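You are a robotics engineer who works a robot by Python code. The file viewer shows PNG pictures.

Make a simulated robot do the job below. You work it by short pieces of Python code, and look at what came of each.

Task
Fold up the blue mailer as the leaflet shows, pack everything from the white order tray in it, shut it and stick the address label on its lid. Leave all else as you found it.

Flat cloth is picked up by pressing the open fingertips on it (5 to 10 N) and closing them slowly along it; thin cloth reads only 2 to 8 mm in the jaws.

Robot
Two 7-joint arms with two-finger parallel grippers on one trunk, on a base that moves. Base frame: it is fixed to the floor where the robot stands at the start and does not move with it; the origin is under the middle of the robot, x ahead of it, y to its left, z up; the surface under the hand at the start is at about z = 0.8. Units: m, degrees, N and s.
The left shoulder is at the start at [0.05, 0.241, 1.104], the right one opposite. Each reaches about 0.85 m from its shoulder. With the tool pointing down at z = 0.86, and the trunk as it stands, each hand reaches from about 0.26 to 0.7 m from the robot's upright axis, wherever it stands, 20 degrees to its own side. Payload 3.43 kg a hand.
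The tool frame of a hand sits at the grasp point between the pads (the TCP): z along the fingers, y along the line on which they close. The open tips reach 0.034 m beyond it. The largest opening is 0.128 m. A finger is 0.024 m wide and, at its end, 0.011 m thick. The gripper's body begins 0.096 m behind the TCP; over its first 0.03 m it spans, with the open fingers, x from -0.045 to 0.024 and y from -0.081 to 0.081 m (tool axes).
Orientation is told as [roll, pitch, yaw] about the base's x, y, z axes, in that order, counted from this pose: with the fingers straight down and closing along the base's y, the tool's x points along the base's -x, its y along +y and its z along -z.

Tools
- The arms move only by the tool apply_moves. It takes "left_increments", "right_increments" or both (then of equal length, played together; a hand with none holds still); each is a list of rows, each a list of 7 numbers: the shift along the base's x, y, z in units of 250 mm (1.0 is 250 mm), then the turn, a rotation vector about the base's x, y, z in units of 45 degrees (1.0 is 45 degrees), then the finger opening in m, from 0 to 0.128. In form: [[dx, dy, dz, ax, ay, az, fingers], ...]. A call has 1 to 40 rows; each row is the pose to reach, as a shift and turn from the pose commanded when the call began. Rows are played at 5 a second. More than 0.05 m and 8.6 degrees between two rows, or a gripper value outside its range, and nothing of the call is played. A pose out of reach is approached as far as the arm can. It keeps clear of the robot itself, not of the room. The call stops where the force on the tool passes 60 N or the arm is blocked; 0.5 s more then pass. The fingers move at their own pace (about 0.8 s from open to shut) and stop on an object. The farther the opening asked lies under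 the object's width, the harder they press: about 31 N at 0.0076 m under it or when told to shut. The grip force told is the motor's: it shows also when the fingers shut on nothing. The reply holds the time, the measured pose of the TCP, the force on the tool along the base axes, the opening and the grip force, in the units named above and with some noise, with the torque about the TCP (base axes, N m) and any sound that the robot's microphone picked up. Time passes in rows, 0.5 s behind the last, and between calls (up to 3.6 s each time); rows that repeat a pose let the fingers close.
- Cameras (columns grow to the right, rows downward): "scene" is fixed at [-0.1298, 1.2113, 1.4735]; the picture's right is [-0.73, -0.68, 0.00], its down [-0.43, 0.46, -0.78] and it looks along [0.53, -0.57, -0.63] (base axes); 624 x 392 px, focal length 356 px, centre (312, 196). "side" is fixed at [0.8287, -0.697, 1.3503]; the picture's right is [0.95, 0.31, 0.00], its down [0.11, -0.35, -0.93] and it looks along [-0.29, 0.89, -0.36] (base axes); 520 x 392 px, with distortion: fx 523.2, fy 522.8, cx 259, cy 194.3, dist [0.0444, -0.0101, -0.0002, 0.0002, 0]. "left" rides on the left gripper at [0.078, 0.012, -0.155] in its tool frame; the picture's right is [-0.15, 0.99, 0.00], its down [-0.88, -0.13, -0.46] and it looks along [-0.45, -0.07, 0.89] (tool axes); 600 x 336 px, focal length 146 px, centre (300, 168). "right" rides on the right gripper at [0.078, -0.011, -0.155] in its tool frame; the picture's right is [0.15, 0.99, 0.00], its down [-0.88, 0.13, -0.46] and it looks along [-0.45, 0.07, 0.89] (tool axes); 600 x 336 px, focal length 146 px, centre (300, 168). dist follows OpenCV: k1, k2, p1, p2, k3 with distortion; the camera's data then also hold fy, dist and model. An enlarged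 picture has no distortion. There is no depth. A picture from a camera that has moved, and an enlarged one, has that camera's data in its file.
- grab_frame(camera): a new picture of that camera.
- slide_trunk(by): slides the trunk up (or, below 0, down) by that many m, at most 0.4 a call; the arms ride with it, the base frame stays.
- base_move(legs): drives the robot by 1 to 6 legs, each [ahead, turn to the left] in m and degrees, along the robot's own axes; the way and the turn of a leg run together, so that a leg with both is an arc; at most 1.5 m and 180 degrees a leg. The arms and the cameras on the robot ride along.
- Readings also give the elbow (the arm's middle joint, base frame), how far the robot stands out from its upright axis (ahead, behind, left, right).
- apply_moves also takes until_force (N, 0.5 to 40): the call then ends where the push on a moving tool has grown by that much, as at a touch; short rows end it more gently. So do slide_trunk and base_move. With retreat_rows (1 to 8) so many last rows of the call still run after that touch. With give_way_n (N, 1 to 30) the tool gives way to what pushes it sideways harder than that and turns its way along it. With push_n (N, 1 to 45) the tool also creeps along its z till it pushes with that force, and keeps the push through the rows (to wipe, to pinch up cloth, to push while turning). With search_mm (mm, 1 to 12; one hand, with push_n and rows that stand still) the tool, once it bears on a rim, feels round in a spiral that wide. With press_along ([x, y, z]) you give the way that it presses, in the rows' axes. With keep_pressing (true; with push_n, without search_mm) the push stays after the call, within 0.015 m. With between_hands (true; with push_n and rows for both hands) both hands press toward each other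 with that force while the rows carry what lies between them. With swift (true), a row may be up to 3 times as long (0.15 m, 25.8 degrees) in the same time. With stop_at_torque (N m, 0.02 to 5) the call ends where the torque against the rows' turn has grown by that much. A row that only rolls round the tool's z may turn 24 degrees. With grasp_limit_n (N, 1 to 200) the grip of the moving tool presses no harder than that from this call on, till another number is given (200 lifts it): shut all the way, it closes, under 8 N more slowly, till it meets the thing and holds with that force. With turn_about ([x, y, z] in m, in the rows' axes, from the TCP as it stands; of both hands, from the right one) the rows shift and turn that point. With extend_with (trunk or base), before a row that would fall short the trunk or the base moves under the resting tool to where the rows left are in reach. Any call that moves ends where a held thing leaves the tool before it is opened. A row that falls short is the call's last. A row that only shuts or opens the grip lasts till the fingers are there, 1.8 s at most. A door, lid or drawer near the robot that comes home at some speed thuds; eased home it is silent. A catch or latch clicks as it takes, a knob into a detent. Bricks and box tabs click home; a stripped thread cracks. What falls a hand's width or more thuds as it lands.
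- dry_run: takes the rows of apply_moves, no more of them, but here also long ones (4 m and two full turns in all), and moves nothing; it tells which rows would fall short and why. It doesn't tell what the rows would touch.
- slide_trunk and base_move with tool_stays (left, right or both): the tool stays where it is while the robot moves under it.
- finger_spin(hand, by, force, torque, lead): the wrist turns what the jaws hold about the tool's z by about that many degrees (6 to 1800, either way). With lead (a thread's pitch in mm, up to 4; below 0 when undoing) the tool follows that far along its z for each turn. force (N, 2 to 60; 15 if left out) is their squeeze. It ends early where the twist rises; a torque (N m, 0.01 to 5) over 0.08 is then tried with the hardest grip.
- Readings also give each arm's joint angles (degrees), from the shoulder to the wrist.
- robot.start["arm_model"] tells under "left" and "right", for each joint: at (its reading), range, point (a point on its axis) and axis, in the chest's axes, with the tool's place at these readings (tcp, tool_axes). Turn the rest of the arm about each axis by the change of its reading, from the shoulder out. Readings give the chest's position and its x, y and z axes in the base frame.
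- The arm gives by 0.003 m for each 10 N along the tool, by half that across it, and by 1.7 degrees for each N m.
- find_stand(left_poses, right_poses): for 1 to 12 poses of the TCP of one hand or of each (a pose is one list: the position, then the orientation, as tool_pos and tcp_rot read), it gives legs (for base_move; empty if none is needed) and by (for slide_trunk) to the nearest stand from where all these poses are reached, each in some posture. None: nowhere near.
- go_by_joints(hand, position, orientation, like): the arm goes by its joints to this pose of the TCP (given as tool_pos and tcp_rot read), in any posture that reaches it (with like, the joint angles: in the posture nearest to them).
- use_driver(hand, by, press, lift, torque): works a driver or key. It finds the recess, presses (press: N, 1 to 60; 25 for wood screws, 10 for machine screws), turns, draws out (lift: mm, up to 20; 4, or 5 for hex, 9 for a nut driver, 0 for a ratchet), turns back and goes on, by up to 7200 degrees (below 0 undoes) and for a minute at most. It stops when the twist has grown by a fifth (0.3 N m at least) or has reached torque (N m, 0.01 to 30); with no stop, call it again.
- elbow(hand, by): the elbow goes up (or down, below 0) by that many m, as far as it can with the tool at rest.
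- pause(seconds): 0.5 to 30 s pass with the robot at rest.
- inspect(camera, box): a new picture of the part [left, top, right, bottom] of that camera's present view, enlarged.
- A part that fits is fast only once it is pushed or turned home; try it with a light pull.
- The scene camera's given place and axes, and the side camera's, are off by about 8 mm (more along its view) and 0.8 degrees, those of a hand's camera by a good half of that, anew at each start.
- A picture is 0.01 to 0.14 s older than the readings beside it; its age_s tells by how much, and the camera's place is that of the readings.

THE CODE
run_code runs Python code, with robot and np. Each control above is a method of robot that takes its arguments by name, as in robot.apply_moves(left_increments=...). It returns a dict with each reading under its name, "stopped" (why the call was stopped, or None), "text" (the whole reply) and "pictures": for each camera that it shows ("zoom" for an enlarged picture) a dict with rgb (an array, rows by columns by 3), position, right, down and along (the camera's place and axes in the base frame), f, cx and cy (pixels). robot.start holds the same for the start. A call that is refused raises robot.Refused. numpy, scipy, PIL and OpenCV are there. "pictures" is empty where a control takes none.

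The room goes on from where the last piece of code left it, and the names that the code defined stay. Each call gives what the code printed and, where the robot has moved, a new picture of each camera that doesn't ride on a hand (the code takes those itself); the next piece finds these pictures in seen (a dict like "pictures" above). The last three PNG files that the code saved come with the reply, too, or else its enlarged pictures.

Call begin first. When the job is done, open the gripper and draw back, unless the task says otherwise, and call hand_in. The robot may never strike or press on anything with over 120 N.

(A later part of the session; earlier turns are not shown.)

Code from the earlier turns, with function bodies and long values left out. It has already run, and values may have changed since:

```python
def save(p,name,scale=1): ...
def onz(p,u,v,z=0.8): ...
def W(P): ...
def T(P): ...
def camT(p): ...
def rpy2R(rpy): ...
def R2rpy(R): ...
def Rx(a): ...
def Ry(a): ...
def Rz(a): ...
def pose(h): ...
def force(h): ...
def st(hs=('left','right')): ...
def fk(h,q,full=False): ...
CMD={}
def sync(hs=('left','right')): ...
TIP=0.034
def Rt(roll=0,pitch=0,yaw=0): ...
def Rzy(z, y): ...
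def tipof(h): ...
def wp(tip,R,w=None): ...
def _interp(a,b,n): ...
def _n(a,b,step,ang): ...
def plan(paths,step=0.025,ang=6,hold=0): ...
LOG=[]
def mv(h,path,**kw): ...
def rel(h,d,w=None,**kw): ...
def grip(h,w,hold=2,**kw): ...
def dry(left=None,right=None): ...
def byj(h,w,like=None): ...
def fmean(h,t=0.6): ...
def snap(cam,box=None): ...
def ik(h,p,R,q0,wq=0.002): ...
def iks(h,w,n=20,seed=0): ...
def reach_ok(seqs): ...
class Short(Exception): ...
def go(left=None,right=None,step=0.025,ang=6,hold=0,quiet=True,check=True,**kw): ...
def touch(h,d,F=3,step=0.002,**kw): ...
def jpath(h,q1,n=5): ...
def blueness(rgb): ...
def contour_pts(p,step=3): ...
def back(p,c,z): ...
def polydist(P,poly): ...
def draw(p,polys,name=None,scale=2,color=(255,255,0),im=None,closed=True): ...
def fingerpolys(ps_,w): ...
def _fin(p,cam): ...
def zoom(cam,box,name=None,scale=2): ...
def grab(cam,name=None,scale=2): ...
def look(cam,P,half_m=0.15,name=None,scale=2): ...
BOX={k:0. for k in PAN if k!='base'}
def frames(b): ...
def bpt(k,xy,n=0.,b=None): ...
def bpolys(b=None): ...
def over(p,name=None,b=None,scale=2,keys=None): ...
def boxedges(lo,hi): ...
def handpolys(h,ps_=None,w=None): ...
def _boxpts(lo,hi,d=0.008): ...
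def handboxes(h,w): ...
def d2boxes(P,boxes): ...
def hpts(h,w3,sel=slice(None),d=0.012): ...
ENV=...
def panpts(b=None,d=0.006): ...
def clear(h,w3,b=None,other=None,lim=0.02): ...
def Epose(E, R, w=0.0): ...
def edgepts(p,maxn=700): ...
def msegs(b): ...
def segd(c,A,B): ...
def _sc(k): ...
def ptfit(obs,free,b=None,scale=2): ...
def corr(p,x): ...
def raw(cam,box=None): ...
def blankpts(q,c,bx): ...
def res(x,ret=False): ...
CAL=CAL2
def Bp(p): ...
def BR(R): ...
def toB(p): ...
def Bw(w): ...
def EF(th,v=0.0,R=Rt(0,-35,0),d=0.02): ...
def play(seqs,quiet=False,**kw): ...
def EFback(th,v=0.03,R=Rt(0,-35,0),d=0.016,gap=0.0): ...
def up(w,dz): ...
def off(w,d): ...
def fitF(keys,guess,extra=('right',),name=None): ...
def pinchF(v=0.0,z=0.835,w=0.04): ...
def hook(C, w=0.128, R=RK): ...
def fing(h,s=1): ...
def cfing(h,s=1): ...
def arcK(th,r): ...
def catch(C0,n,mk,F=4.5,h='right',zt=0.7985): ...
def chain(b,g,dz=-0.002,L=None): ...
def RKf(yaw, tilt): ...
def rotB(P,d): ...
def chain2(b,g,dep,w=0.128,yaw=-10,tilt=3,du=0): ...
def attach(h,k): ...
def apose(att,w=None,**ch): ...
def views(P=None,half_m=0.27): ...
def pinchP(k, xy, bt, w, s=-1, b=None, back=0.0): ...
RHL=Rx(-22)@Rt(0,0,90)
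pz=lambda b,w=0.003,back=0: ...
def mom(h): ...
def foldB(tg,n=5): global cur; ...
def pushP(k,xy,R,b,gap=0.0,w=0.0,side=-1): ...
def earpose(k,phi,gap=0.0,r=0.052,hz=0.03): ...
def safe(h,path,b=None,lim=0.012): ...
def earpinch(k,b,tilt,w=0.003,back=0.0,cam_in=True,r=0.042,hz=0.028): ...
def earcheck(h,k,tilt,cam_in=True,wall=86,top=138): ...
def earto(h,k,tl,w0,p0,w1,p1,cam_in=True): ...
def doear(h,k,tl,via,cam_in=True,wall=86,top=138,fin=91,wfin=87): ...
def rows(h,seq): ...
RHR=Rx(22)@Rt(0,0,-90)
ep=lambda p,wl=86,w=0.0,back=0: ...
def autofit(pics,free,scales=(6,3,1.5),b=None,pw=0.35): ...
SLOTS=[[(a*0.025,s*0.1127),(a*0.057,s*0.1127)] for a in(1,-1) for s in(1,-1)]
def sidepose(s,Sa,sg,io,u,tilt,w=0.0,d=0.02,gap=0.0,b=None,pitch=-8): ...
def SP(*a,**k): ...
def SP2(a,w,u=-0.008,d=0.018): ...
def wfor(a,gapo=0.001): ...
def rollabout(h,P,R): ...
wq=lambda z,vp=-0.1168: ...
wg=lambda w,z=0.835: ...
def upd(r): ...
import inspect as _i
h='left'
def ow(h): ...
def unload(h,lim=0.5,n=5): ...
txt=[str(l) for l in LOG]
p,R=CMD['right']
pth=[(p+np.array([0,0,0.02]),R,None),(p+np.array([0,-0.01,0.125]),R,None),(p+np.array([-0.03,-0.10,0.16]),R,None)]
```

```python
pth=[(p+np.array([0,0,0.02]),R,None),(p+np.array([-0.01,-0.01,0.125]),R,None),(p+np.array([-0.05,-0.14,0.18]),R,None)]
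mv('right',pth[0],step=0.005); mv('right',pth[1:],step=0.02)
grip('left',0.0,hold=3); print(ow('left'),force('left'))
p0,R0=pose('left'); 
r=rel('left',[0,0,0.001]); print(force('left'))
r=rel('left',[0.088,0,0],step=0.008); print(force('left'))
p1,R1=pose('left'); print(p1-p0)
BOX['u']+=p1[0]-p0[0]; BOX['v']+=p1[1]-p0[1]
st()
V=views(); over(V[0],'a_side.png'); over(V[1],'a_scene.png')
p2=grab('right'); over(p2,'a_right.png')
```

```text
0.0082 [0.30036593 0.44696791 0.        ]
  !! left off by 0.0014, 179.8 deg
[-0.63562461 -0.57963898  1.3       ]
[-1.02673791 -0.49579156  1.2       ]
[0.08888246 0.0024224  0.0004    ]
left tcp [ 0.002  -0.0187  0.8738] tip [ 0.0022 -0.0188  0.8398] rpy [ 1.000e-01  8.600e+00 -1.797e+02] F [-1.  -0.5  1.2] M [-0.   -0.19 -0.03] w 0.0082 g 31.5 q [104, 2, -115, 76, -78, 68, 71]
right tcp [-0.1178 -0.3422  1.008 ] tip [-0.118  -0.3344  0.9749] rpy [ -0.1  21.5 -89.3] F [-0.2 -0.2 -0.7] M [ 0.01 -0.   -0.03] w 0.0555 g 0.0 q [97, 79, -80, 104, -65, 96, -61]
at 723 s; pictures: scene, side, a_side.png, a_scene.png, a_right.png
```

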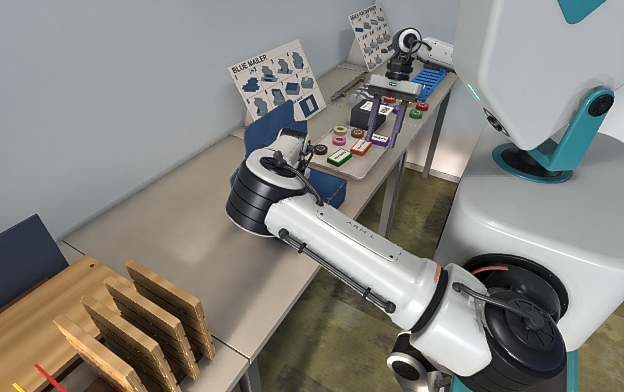

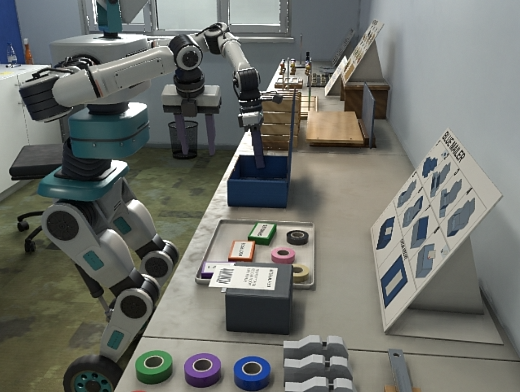

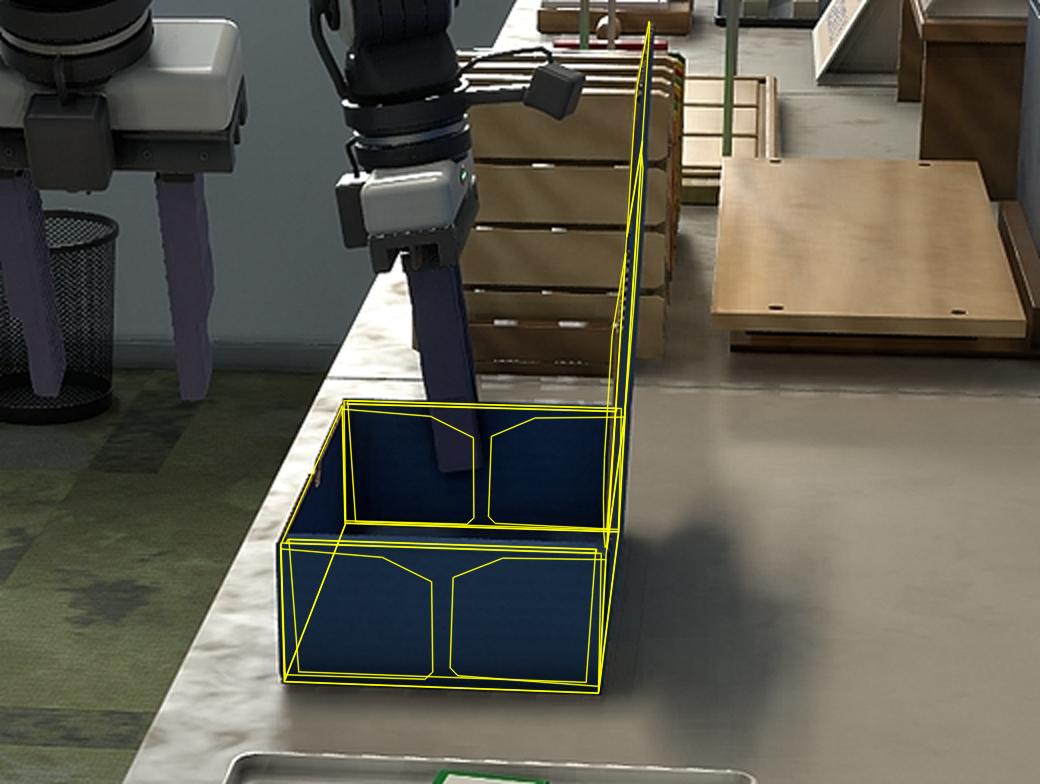

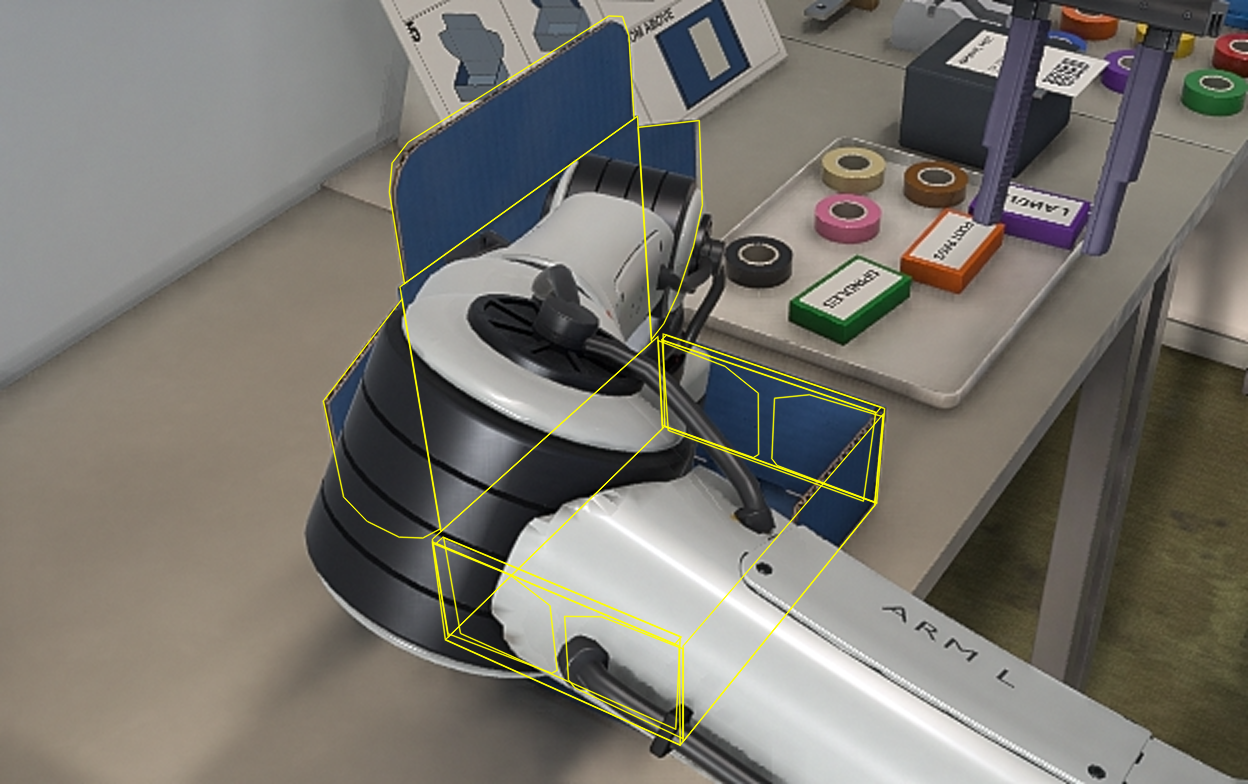

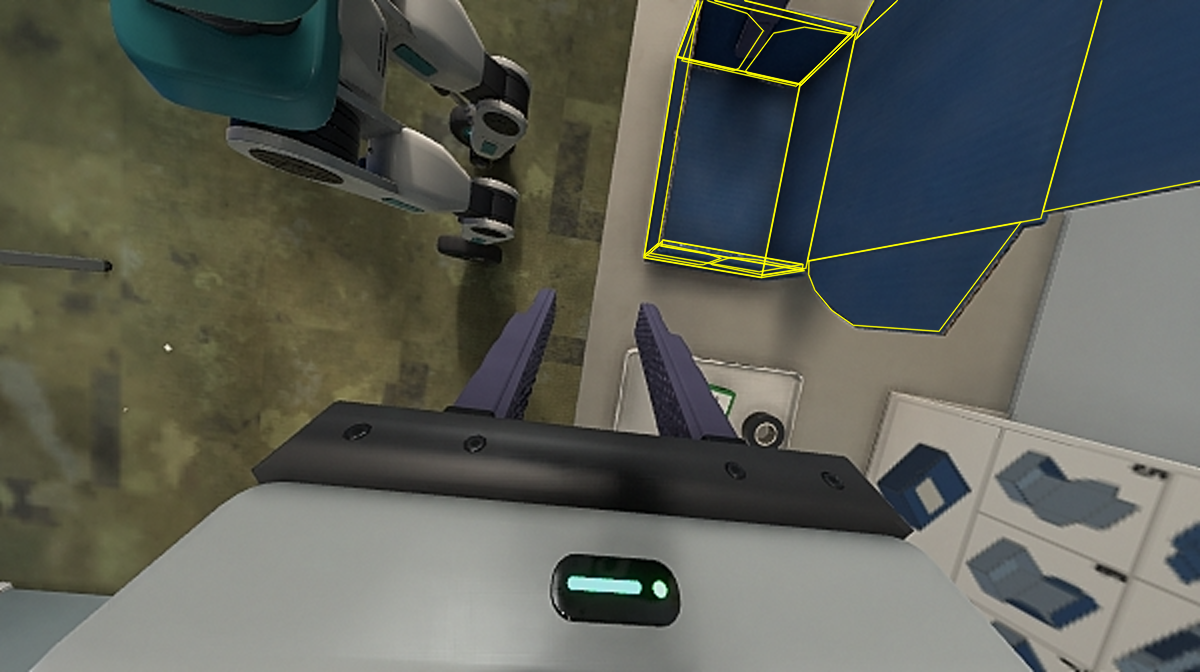

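```python
import types
used=set()
def names(c):
    out=set(c.co_names)
    for k in c.co_consts:
        if isinstance(k,types.CodeType): out|=names(k)
    return out
G=globals()
for k,f in list(G.items()):
    if isinstance(f,types.FunctionType) and f.__globals__ is G: used|=names(f.__code__)
print(sorted(k for k in used if k in G and not isinstance(G[k],(types.FunctionType,types.ModuleType,type))))
print(CMD)
```

```text
['AM', 'A_', 'BOX', 'B_', 'CAL', 'CMD', 'CP', 'ENV', 'L2', 'LOG', 'O', 'PAN', 'R0', 'RT', 'Rg', 'Rv2', 'S', 'SLOTS', 'TILT', 'TIP', 'VT', 'WID', 'ZB', 'ZH', '_PP', '_keys', 'allv', 'att', 'cams', 'cur', 'grp', 'k', 'poly0', 'robot', 's', 'tl', 'vv', 'x']
{'left': (array([ 0.00172799, -0.02077739,  0.8731    ]), array([[-9.99963930e-01, -6.69016530e-03,  5.23256351e-03],
       [-6.69270165e-03,  9.99977494e-01, -4.67363158e-04],
       [-5.22931901e-03, -5.02366287e-04, -9.99986201e-01]])), 'right': (array([-0.1180317 , -0.34284587,  1.0092    ]), array([[-0.00811373,  0.99994462, -0.00670295],
       [ 0.92974108,  0.01001143,  0.36807783],
       [ 0.36812455, -0.00324553, -0.92977082]]))}
at 723 s; pictures: none, as the robot has not moved
```

```python
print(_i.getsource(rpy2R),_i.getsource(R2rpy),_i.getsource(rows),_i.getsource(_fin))
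R0=np.diag([-1.,1.,-1.])
sync(); st(); print(CMD['left'][1].round(3))
print(CAL); print(SLOTS); print(ENV)
```

```text
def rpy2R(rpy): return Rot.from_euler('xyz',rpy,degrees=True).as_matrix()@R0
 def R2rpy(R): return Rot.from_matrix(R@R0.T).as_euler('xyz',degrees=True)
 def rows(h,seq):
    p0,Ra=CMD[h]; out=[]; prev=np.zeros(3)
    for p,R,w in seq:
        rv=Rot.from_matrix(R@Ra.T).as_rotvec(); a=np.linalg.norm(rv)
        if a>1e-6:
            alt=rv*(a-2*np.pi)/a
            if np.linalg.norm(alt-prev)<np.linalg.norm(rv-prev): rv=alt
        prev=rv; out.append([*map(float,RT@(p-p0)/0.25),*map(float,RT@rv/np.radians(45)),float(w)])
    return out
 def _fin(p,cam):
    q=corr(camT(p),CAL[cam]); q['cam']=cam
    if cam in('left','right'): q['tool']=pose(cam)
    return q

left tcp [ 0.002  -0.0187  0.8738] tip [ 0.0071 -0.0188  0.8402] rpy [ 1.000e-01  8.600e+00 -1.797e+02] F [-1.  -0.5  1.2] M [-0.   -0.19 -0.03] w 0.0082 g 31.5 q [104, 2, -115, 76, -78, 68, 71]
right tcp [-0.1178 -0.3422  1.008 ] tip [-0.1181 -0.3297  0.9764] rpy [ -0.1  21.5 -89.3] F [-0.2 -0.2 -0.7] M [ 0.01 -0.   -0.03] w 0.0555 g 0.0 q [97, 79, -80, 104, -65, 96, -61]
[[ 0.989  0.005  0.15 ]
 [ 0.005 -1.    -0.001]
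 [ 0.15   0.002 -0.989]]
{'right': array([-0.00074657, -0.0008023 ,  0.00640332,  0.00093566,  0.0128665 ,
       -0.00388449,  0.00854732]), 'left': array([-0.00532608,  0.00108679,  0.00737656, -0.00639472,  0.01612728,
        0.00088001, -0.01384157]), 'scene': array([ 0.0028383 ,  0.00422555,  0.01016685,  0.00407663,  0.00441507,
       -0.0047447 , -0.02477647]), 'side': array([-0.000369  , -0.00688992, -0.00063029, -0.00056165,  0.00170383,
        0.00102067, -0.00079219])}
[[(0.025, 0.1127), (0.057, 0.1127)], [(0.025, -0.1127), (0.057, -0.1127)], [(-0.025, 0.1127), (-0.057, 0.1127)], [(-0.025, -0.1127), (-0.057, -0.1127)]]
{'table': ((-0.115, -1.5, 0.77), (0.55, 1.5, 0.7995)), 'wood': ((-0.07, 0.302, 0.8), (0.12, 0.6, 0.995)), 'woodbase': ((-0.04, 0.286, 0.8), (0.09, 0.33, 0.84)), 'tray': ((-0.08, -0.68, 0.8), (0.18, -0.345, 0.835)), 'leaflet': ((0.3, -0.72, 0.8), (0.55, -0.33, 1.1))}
at 723 s; pictures: none, as the robot has not moved
```

```python
h='left'
grip(h,0.03,hold=2)
rel(h,[0,0,0.065])
fitF(['F','B','lid'],{},extra=('right',),name='a_side.png')
print(BOX)
Rp=BR(Ry(-8)@Rt(0,0,180))
for uu in (-0.038,0.0):
    mv(h,wp(Bp([uu,0.1125,0.895]),Rp,0.0),hold=2)
    touch(h,[0,0,-0.03],F=4)
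    for i in range(3):
        rel(h,[0,0,-0.002],hold=1); pp,RR=pose(h); print('  ',(pp+TIP*RR[:,2]).round(4),force(h).round(1))
    rel(h,[0,0,0.025])
```

```text
{'u': 0.0195, 'v': -0.1359, 'yaw': -0.1, 'F': 87.7, 'B': 87.1, 'lid': 2.7} med mm 3.2
{'F': 87.70915034948419, 'B': 87.09234121076747, 'lid': 2.6751347760850557, 'tuck': 0, 'eFL': 90.90940194476613, 'eBL': 92.07573723356764, 'SL': 90, 'spL': 90, 'IL': 90, 'DL': 0.0, 'eFR': 89.49747640686445, 'eBR': 91.4187419038031, 'SR': 90, 'spR': 92, 'IR': 88, 'DR': 2, 'u': 0.019463128399214297, 'v': -0.13587429220328814, 'yaw': -0.1128976683805637, 'z': 0.0}
  ** reading heard : click, click
  >> heard: click, click | stopped in row 10 (left hand): the force on the tool changed by as much as was asked; the commanded pose now lies on the row's line, as far along as the tool got
touch tip [-0.0189 -0.0236  0.8791] F [0.4 0.4 0.2]
   [-0.0188 -0.0236  0.8789] [-1.3  0.6  4.3]
   [-0.0189 -0.0239  0.8787] [-0.5  1.1  7.6]
   [-0.0186 -0.0241  0.8777] [-0.2  1.  10.3]
touch tip [ 0.0202 -0.0235  0.8775] F [0.7 0.3 1.6]
   [ 0.0202 -0.0235  0.8773] [0.6 0.9 3.6]
   [ 0.0201 -0.0242  0.8771] [1.3 0.4 7.4]
   [ 0.0187 -0.0233  0.8784] [ 0.3  1.6 10.7]
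at 737 s; pictures: scene, side, a_side.png
```

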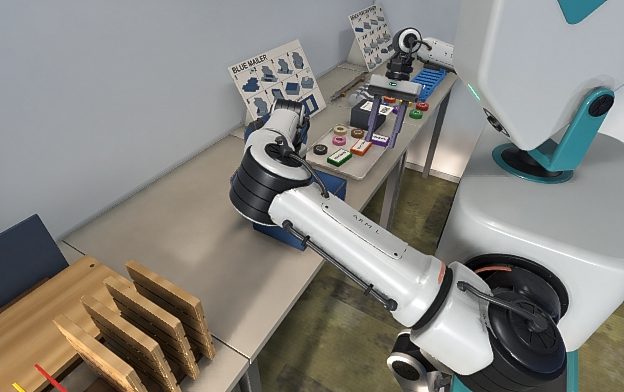

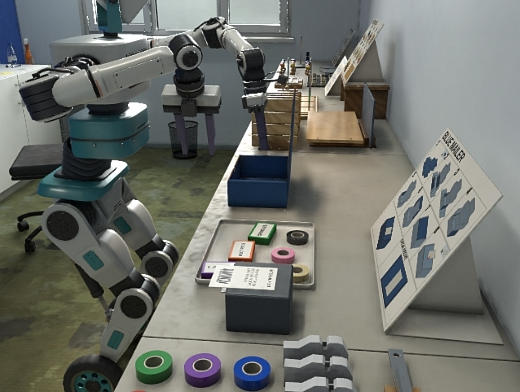

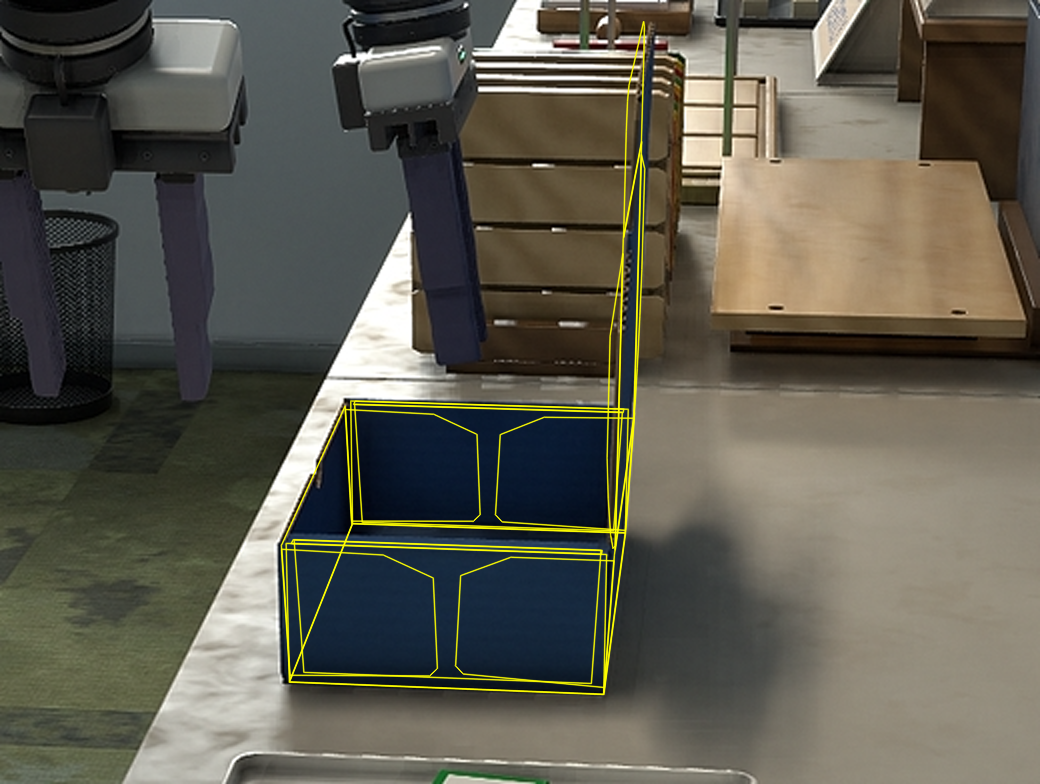

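```python
print([ (i,t[:12]) for i,t in enumerate(LOG) if 'heard' in t])
# keep any sounds from picture calls too
def grab(cam,name=None,scale=2):
    r_=robot.grab_frame(camera=cam)
    if r_.get('heard'): print('  ** heard',r_['heard'])
    p=r_['pictures'][cam]
    if name: save(p,name,scale)
    return _fin(p,cam)
BOX.update(u=0.0175,v=-0.1362,yaw=0.1,F=89,B=88,lid=0)
pth=[wp([-0.02,0.0,0.96],Rp,0.0),wp([-0.08,0.16,1.02],Rt(0,0,150),0.0)]
safe('left',pth); mv('left',pth)
# right camera views into the box
wv=wp(Bp([-0.015,-0.03,0.90]),BR(Rt(0,22,-90)),0.03)
safe('right',[up(wv,0.05),wv]); mv('right',[up(wv,0.05),wv])
zl=look('right',Bp([0,0.11,0.82]),0.10,'a_l.png')
st()
```

```text
[(355, 'clock: 729.5')]
min clearance {}
min clearance {}
left tcp [-0.0794  0.1589  1.0549] tip [-0.0796  0.1588  1.0209] rpy [  0.3  -0.2 149.9] F [-0.8  0.2 -0.6] M [ 0.02 -0.01  0.  ] w 0.0001 g 22.1 q [121, 37, -101, 100, -64, 94, 32]
right tcp [ 0.0038 -0.1786  0.9322] tip [ 0.0037 -0.1659  0.9007] rpy [ -0.   21.9 -89.7] F [ 0.3 -0.7  0.1] M [ 0.01 -0.01  0.01] w 0.0296 g 0.0 q [88, 46, -83, 88, -75, 81, -50]
at 743 s; pictures: scene, side, a_l.png
```

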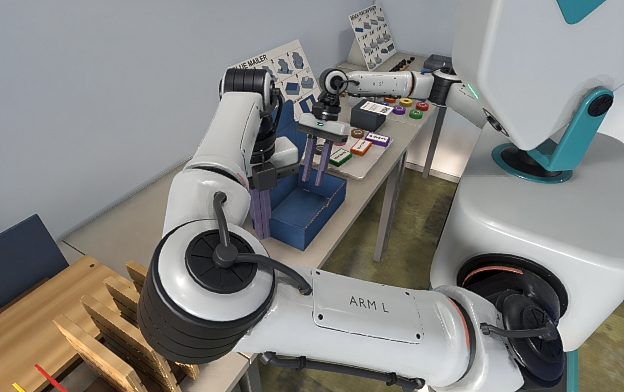

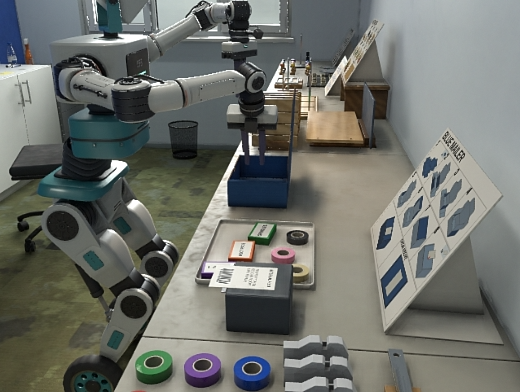

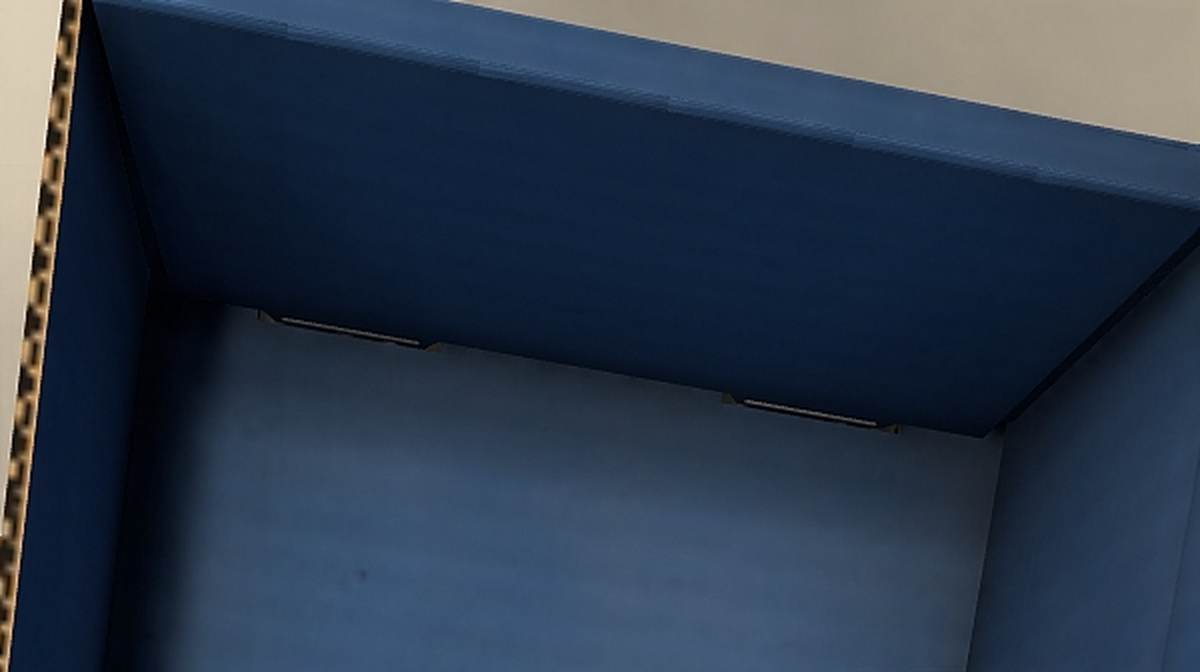

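```python
h='right'
pth=[wp(Bp([-0.04,-0.03,0.96]),Rt(0,0,-100),0.03),wp(Bp([-0.05,-0.02,0.96]),Rt(0,0,-180),0.03),wp(Bp([-0.04,0.0,0.96]),Rt(0,0,-260),0.03),wp(Bp([-0.015,0.0,0.90]),BR(Rt(0,10,-270)),0.03)]
safe(h,pth); 
try:
    mv(h,pth,ang=8)
except Short as e: print(e)
zr=look('right',Bp([0,-0.11,0.82]),0.10,'a_r.png'); st()
```

```text
min clearance {}
left tcp [-0.0796  0.1587  1.0551] tip [-0.0798  0.1587  1.0211] rpy [  0.2  -0.2 149.9] F [-0.7  0.1  0.1] M [0.02 0.03 0.02] w 0.0001 g 21.5 q [121, 37, -101, 100, -64, 94, 32]
right tcp [ 0.003  -0.1303  0.9324] tip [ 0.0031 -0.1364  0.8989] rpy [-0.1 10.2 90. ] F [ 0.1 -0.2 -0.1] M [ 0.01 -0.    0.01] w 0.0296 g 0.1 q [106, 21, -107, 82, -79, 89, 148]
at 749 s; pictures: scene, side, a_r.png
```

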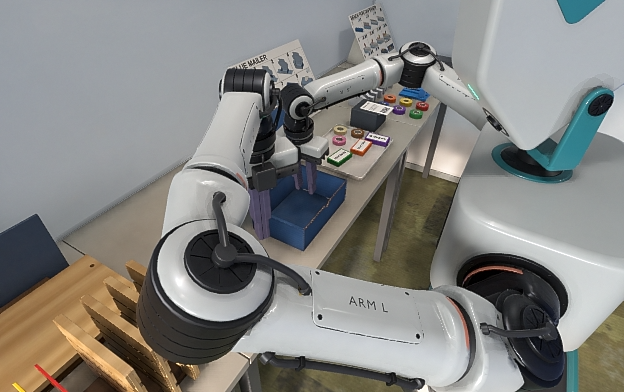

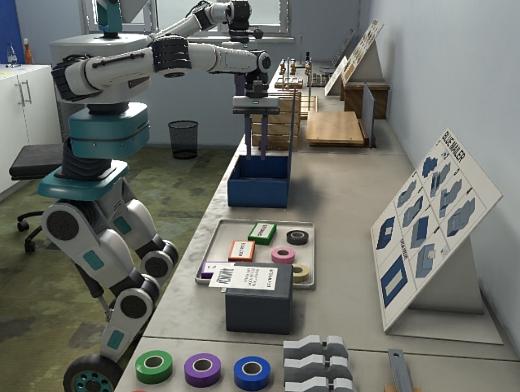

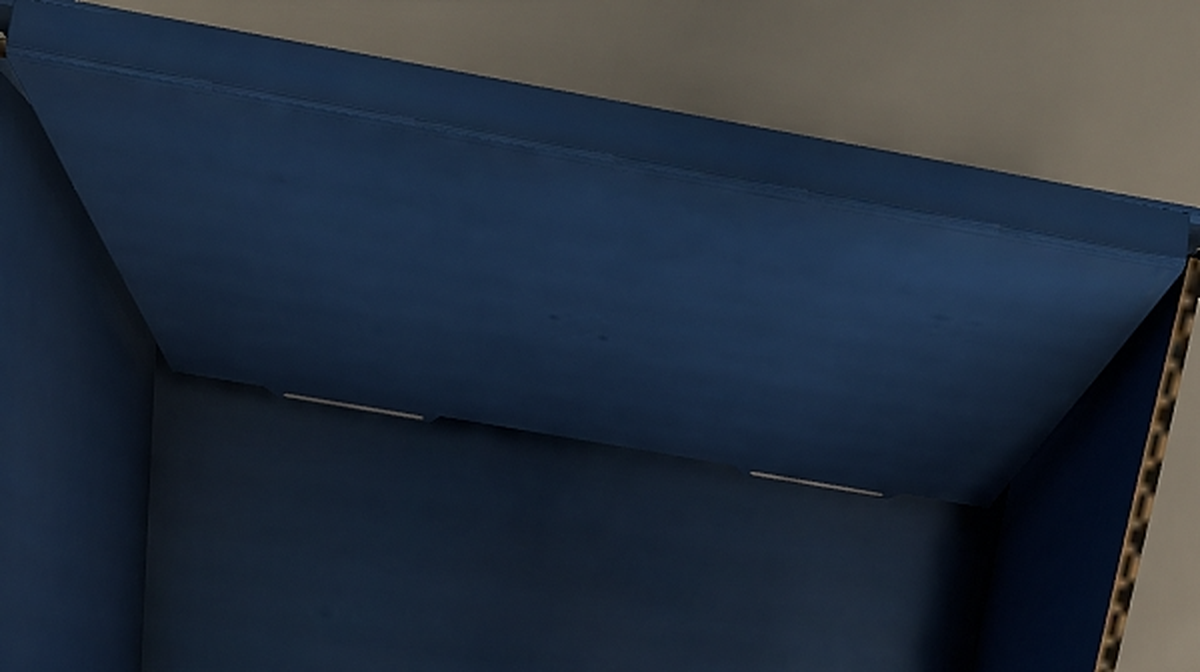

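```python
def B_of(p,pts,z): return np.array([toB(onz(p,x/2,y/2,z)) for x,y in pts]).round(4)
print('cam L',toB(zl['position']).round(3),'cam R',toB(zr['position']).round(3))
print('L sliver z=.802',B_of(zl,[(283,319),(418,343),(746,401),(876,424)],0.802))
print('L slot corners z=.803',B_of(zl,[(257,319),(441,352),(721,402),(899,433)],0.803))
print('L flap lower edge z=.8035',B_of(zl,[(445,343),(720,392),(985,437)],0.8035))
print('L top outer z=.8765',B_of(zl,[(450,0),(1199,143)],0.8765),'inner',B_of(zl,[(290,30),(1199,212)],0.8765))
print('R sliver z=.804',B_of(zr,[(285,394),(423,417),(751,472),(882,494)],0.804))
print('R flap lower edge z=.806',B_of(zr,[(175,371),(443,416),(735,464),(990,506)],0.806))
print('R top outer z=.8765',B_of(zr,[(80,3),(1190,207)],0.8765),'inner',B_of(zr,[(8,55),(1185,262)],0.8765))
z2=look('right',Bp([-0.04,-0.11,0.803]),0.035,'a_r2.png')
z3=look('right',Bp([0.04,-0.11,0.803]),0.035,'a_r3.png')
```

```text
cam L [-0.026 -0.027  1.1  ] cam R [-0.004 -0.041  1.094]
L sliver z=.802 [[-0.0539  0.1118  0.802 ]
 [-0.03    0.112   0.802 ]
 [ 0.0294  0.1125  0.802 ]
 [ 0.0534  0.1127  0.802 ]]
L slot corners z=.803 [[-0.0583  0.1105  0.803 ]
 [-0.0258  0.1107  0.803 ]
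 [ 0.0247  0.1111  0.803 ]
 [ 0.0576  0.1114  0.803 ]]
L flap lower edge z=.8035 [[-0.0253  0.1121  0.8035]
 [ 0.0242  0.1125  0.8035]
 [ 0.0731  0.1132  0.8035]]
L top outer z=.8765 [[-0.0309  0.1197  0.8765]
 [ 0.0711  0.1209  0.8765]] inner [[-0.0508  0.1123  0.8765]
 [ 0.0728  0.1123  0.8765]]
R sliver z=.804 [[ 0.054  -0.0961  0.804 ]
 [ 0.0295 -0.0963  0.804 ]
 [-0.03   -0.0968  0.804 ]
 [-0.0544 -0.097   0.804 ]]
R flap lower edge z=.806 [[ 0.0727 -0.0963  0.806 ]
 [ 0.0258 -0.0967  0.806 ]
 [-0.0267 -0.0972  0.806 ]
 [-0.074  -0.0977  0.806 ]]
R top outer z=.8765 [[ 0.0679 -0.1216  0.8765]
 [-0.0751 -0.123   0.8765]] inner [[ 0.0764 -0.1147  0.8765]
 [-0.0761 -0.1168  0.8765]]
at 749 s; pictures: a_r2.png, a_r3.png
```

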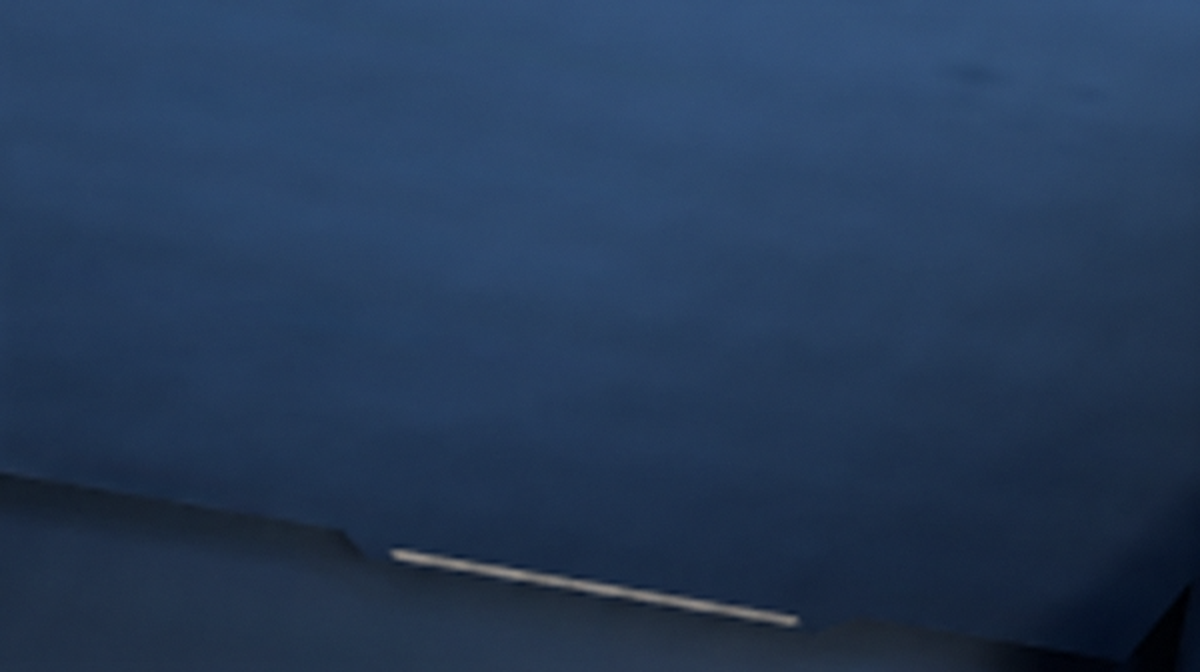

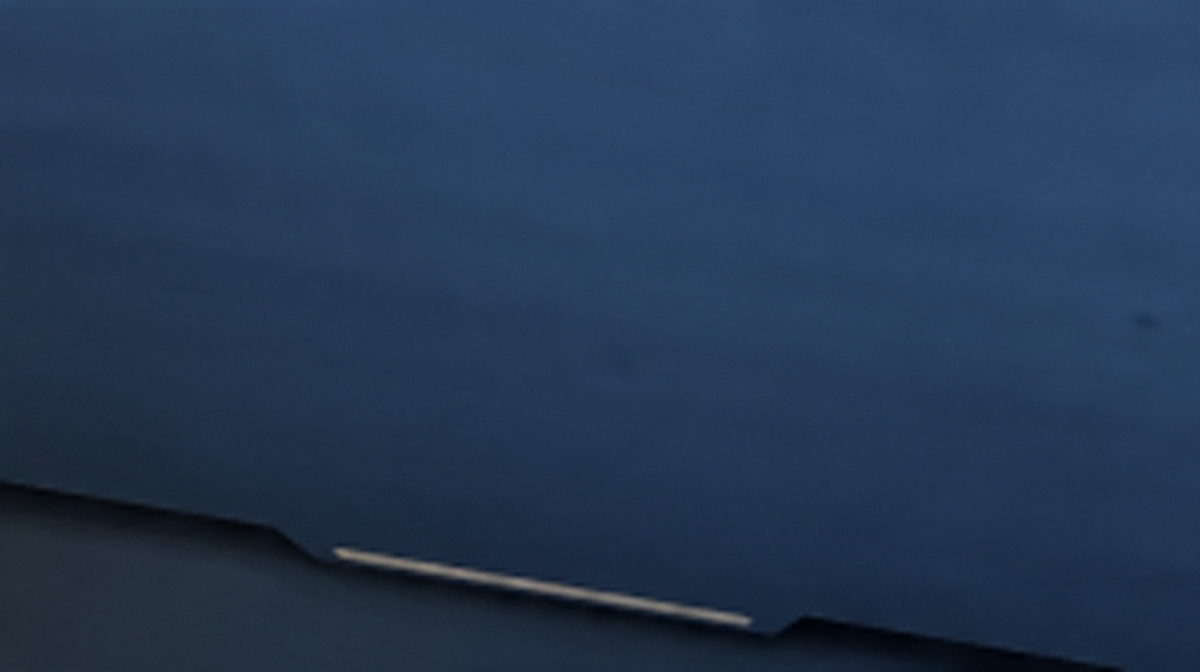

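```python
print(R2rpy(RHL).round(1),R2rpy(RHR).round(1))
BOX.update(SR=92,spR=80,IR=83)
s=-1
pth=[wp(Bp([-0.04,-0.02,0.96]),Rt(0,0,-250),0.03),wp(Bp([-0.04,-0.11,0.95]),Rt(0,0,-185),0.045),wp(Bp([-0.008,-0.108,0.92]),BR(Ry(-8)@Rt(0,0,180)),0.045)]
safe('right',pth); mv('right',pth,ang=8)
wl=wp(Bp([0.004,0.045,0.815]),RHL,0.055)
pthl=[wp(Bp([-0.03,0.12,0.97]),RHL,0.055),wp(Bp([-0.005,0.05,0.92]),RHL,0.055),wl]
safe('left',pthl)
```

```text
[-0. 22. 90.] [  0.  22. -90.]
min clearance {}
min clearance {'table': 11, 'base.f': 9, 'lid.BODY': 12, 'DL.BODY': 12}
at 752 s; pictures: scene, side
```

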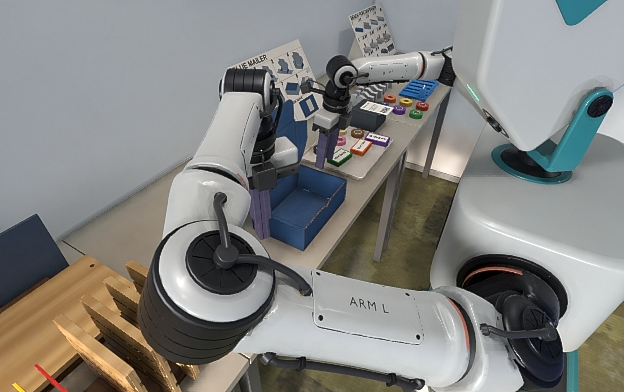

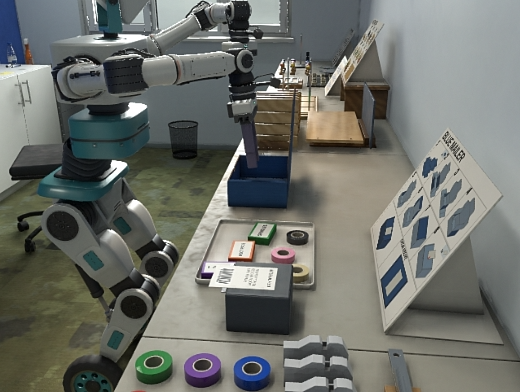

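```python
wl=wp(Bp([0.001,0.042,0.815]),RHL,0.055); pthl[-1]=wl
mv('left',pthl)
touch('left',[0,0,-0.015],F=4)
for i in range(8):
    rel('left',[0,0,-0.0025]); f_=force('left')[2]
    if f_>16: break
print(fmean('left'))
h='right'
wr=wp(Bp([-0.008,-0.110,0.836]),BR(Ry(-8)@Rt(0,0,180)),0.045)
safe(h,wr); mv(h,wr,step=0.012); st()
z=look('left',Bp([0,-0.11,0.82]),0.1,'a_l.png')
```

```text
touch tip [ 0.0151 -0.0938  0.8081] F [-1.  -0.6 -0.2]
(array([ 0.01521582, -0.0937349 ,  0.80777575]), array([-3.030866  ,  3.51338175, 18.3       ]))
min clearance {'hand': 58, 'IR.f': 11}
left tcp [ 0.0152 -0.0811  0.8393] tip [ 0.0152 -0.0938  0.8078] rpy [ 0.  22.  89.8] F [-2.3  3.9 17.3] M [0.04 0.06 0.04] w 0.0547 g 0.0 q [86, 4, -98, 63, -77, 62, -36]
right tcp [ 0.0067 -0.2446  0.871 ] tip [ 0.0115 -0.2446  0.8373] rpy [-1.000e-01  8.100e+00 -1.798e+02] F [ 0.4  0.7 -0.3] M [-0.   -0.02  0.02] w 0.0458 g 0.0 q [96, 48, -102, 96, -93, 76, 49]
at 763 s; pictures: scene, side, a_l.png
```

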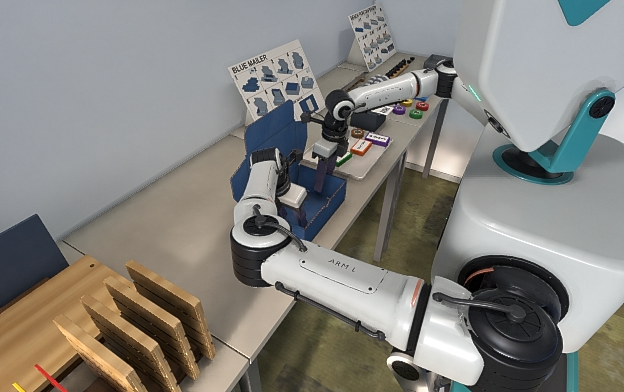

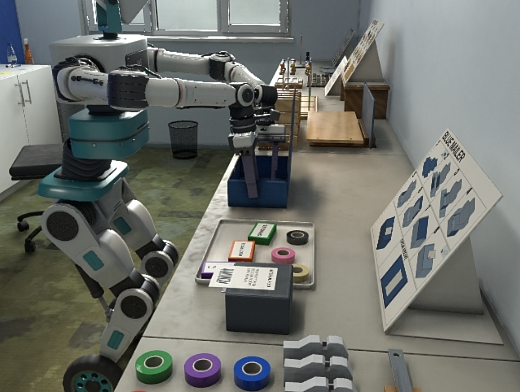

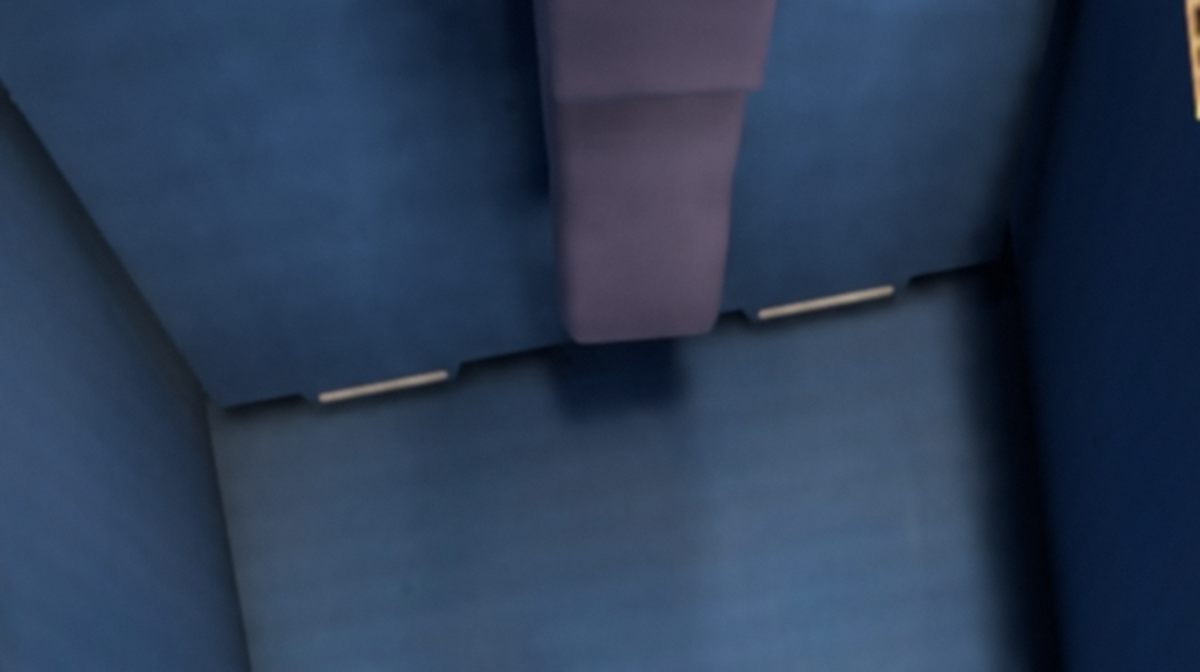

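```python
Rp=BR(Ry(-8)@Rt(0,0,180))
mv(h,wp(Bp([-0.008,-0.1135,0.836]),Rp,0.022),step=0.003,hold=2); print(ow(h),force(h).round(1))
mv(h,wp(Bp([-0.008,-0.116,0.836]),Rp,0.0),step=0.003,hold=3); print(ow(h),force(h).round(1),mom(h).round(2))
unload(h,lim=-0.5,n=6)
for i in range(2):
    mv(h,rollabout(h,Bp([-0.008,-0.118,0.84]),Rx(2.5)),hold=2); print('roll',i,ow(h),force(h).round(1),mom(h).round(2),force('left').round(1))
unload(h,lim=-0.5)
st()
z=look('left',Bp([0,-0.11,0.82]),0.1,'a_l.png')
```

```text
0.0216 [ 0.4 -0.5  1. ]
0.0084 [ 1.6 -5.3  0.9] [-0.2   0.02 -0.03]
lift 0 0.0084 [ 1.  -3.8 -1.1] [-0.15 -0.07 -0.11]
lift 1 0.0084 [ 1.4 -4.2 -2.5] [-0.19 -0.05 -0.06]
roll 0 0.0085 [ 0.3 -2.7 -3.3] [-0.98 -0.1  -0.06] [-2.6  3.  18.2]
roll 1 0.0102 [ 1.1 -1.2 -5.2] [-1.12 -0.07 -0.09] [-2.5  3.3 17.9]
left tcp [ 0.0154 -0.0808  0.8393] tip [ 0.0153 -0.0935  0.8078] rpy [ 0.  21.9 89.7] F [-3.   3.4 17.1] M [ 0.1   0.09 -0.02] w 0.0547 g 0.1 q [86, 4, -98, 63, -77, 62, -36]
right tcp [ 0.0053 -0.2553  0.8692] tip [ 0.0102 -0.2535  0.8356] rpy [ -3.1   8.3 179.5] F [ 0.7 -0.4 -5. ] M [-1.17 -0.09 -0.02] w 0.0101 g 30.9 q [95, 51, -101, 97, -92, 74, 46]
at 769 s; pictures: scene, side, a_l.png
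```

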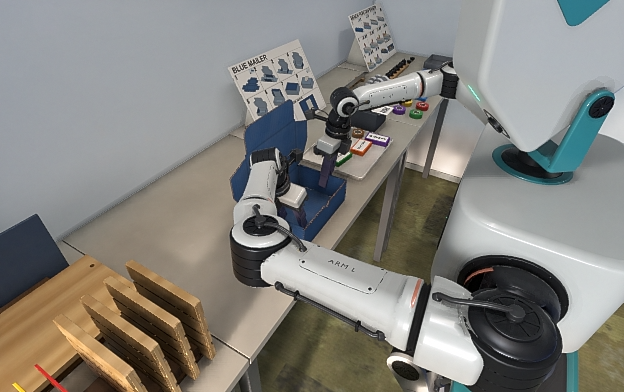

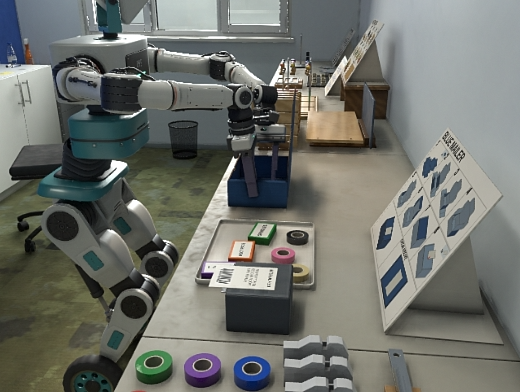

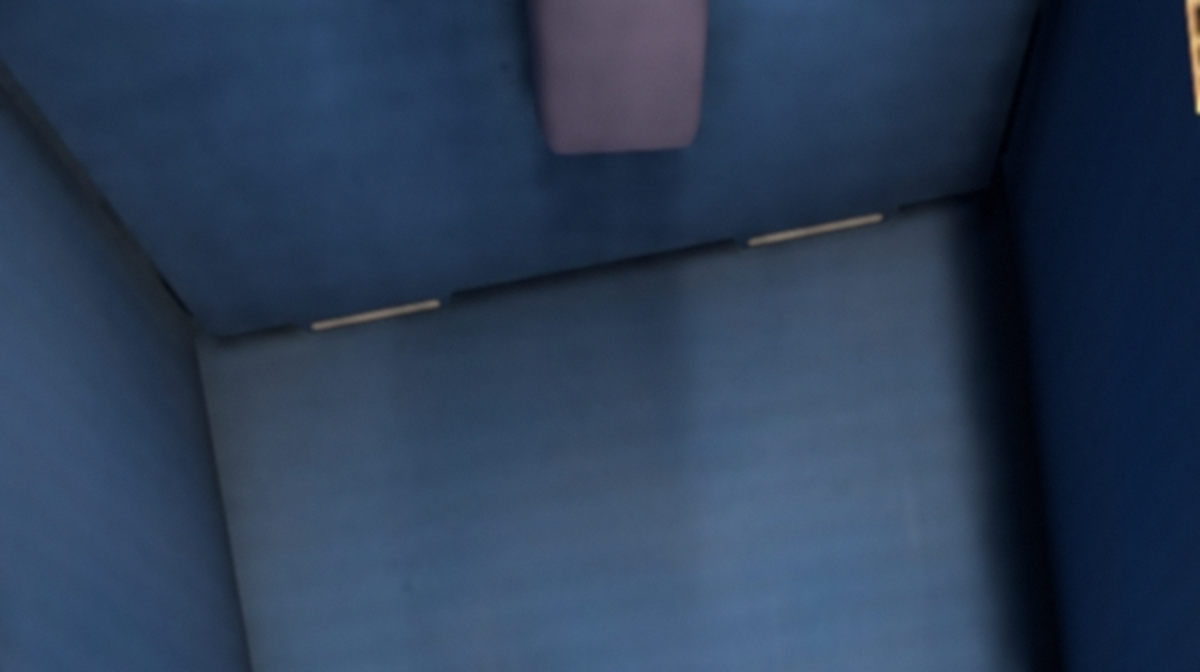

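```python
for i in range(2):
    mv(h,rollabout(h,Bp([-0.008,-0.118,0.84]),Rx(-2.5)),hold=2); print('roll back',i,ow(h),force(h).round(1),mom(h).round(2),force('left').round(1))
rel(h,[0,-0.001,-0.003],hold=1); print(ow(h),force(h).round(1),mom(h).round(2))
rel(h,[0,0,-0.003],hold=1); print(ow(h),force(h).round(1),mom(h).round(2))
st()
z=look('left',Bp([0,-0.11,0.82]),0.1,'a_l.png')
```

```text
roll back 0 0.0089 [-0.9 -3.4 -6.5] [-1.08 -0.15 -0.18] [-3.1  3.5 17.9]
roll back 1 0.0082 [ 2.3 -5.4 -4.1] [-0.3  -0.02 -0.03] [-3.7  4.2 17.9]
0.0082 [-1.5 -4.8  0.7] [-0.29  0.04 -0.04]
0.0082 [-1.2 -5.9  4.9] [-0.31  0.16 -0.01]
left tcp [ 0.0154 -0.0808  0.8393] tip [ 0.0153 -0.0936  0.8078] rpy [ 0.1 22.  89.8] F [-1.1  2.8 16.2] M [0.06 0.07 0.  ] w 0.0547 g 0.0 q [86, 4, -98, 63, -77, 62, -36]
right tcp [ 0.0061 -0.2538  0.8712] tip [ 0.011  -0.254   0.8375] rpy [  0.3   8.2 180. ] F [-1.2 -5.9  4.9] M [-0.31  0.16 -0.01] w 0.0082 g 30.8 q [95, 49, -102, 97, -94, 76, 49]
at 772 s; pictures: scene, side, a_l.png
```

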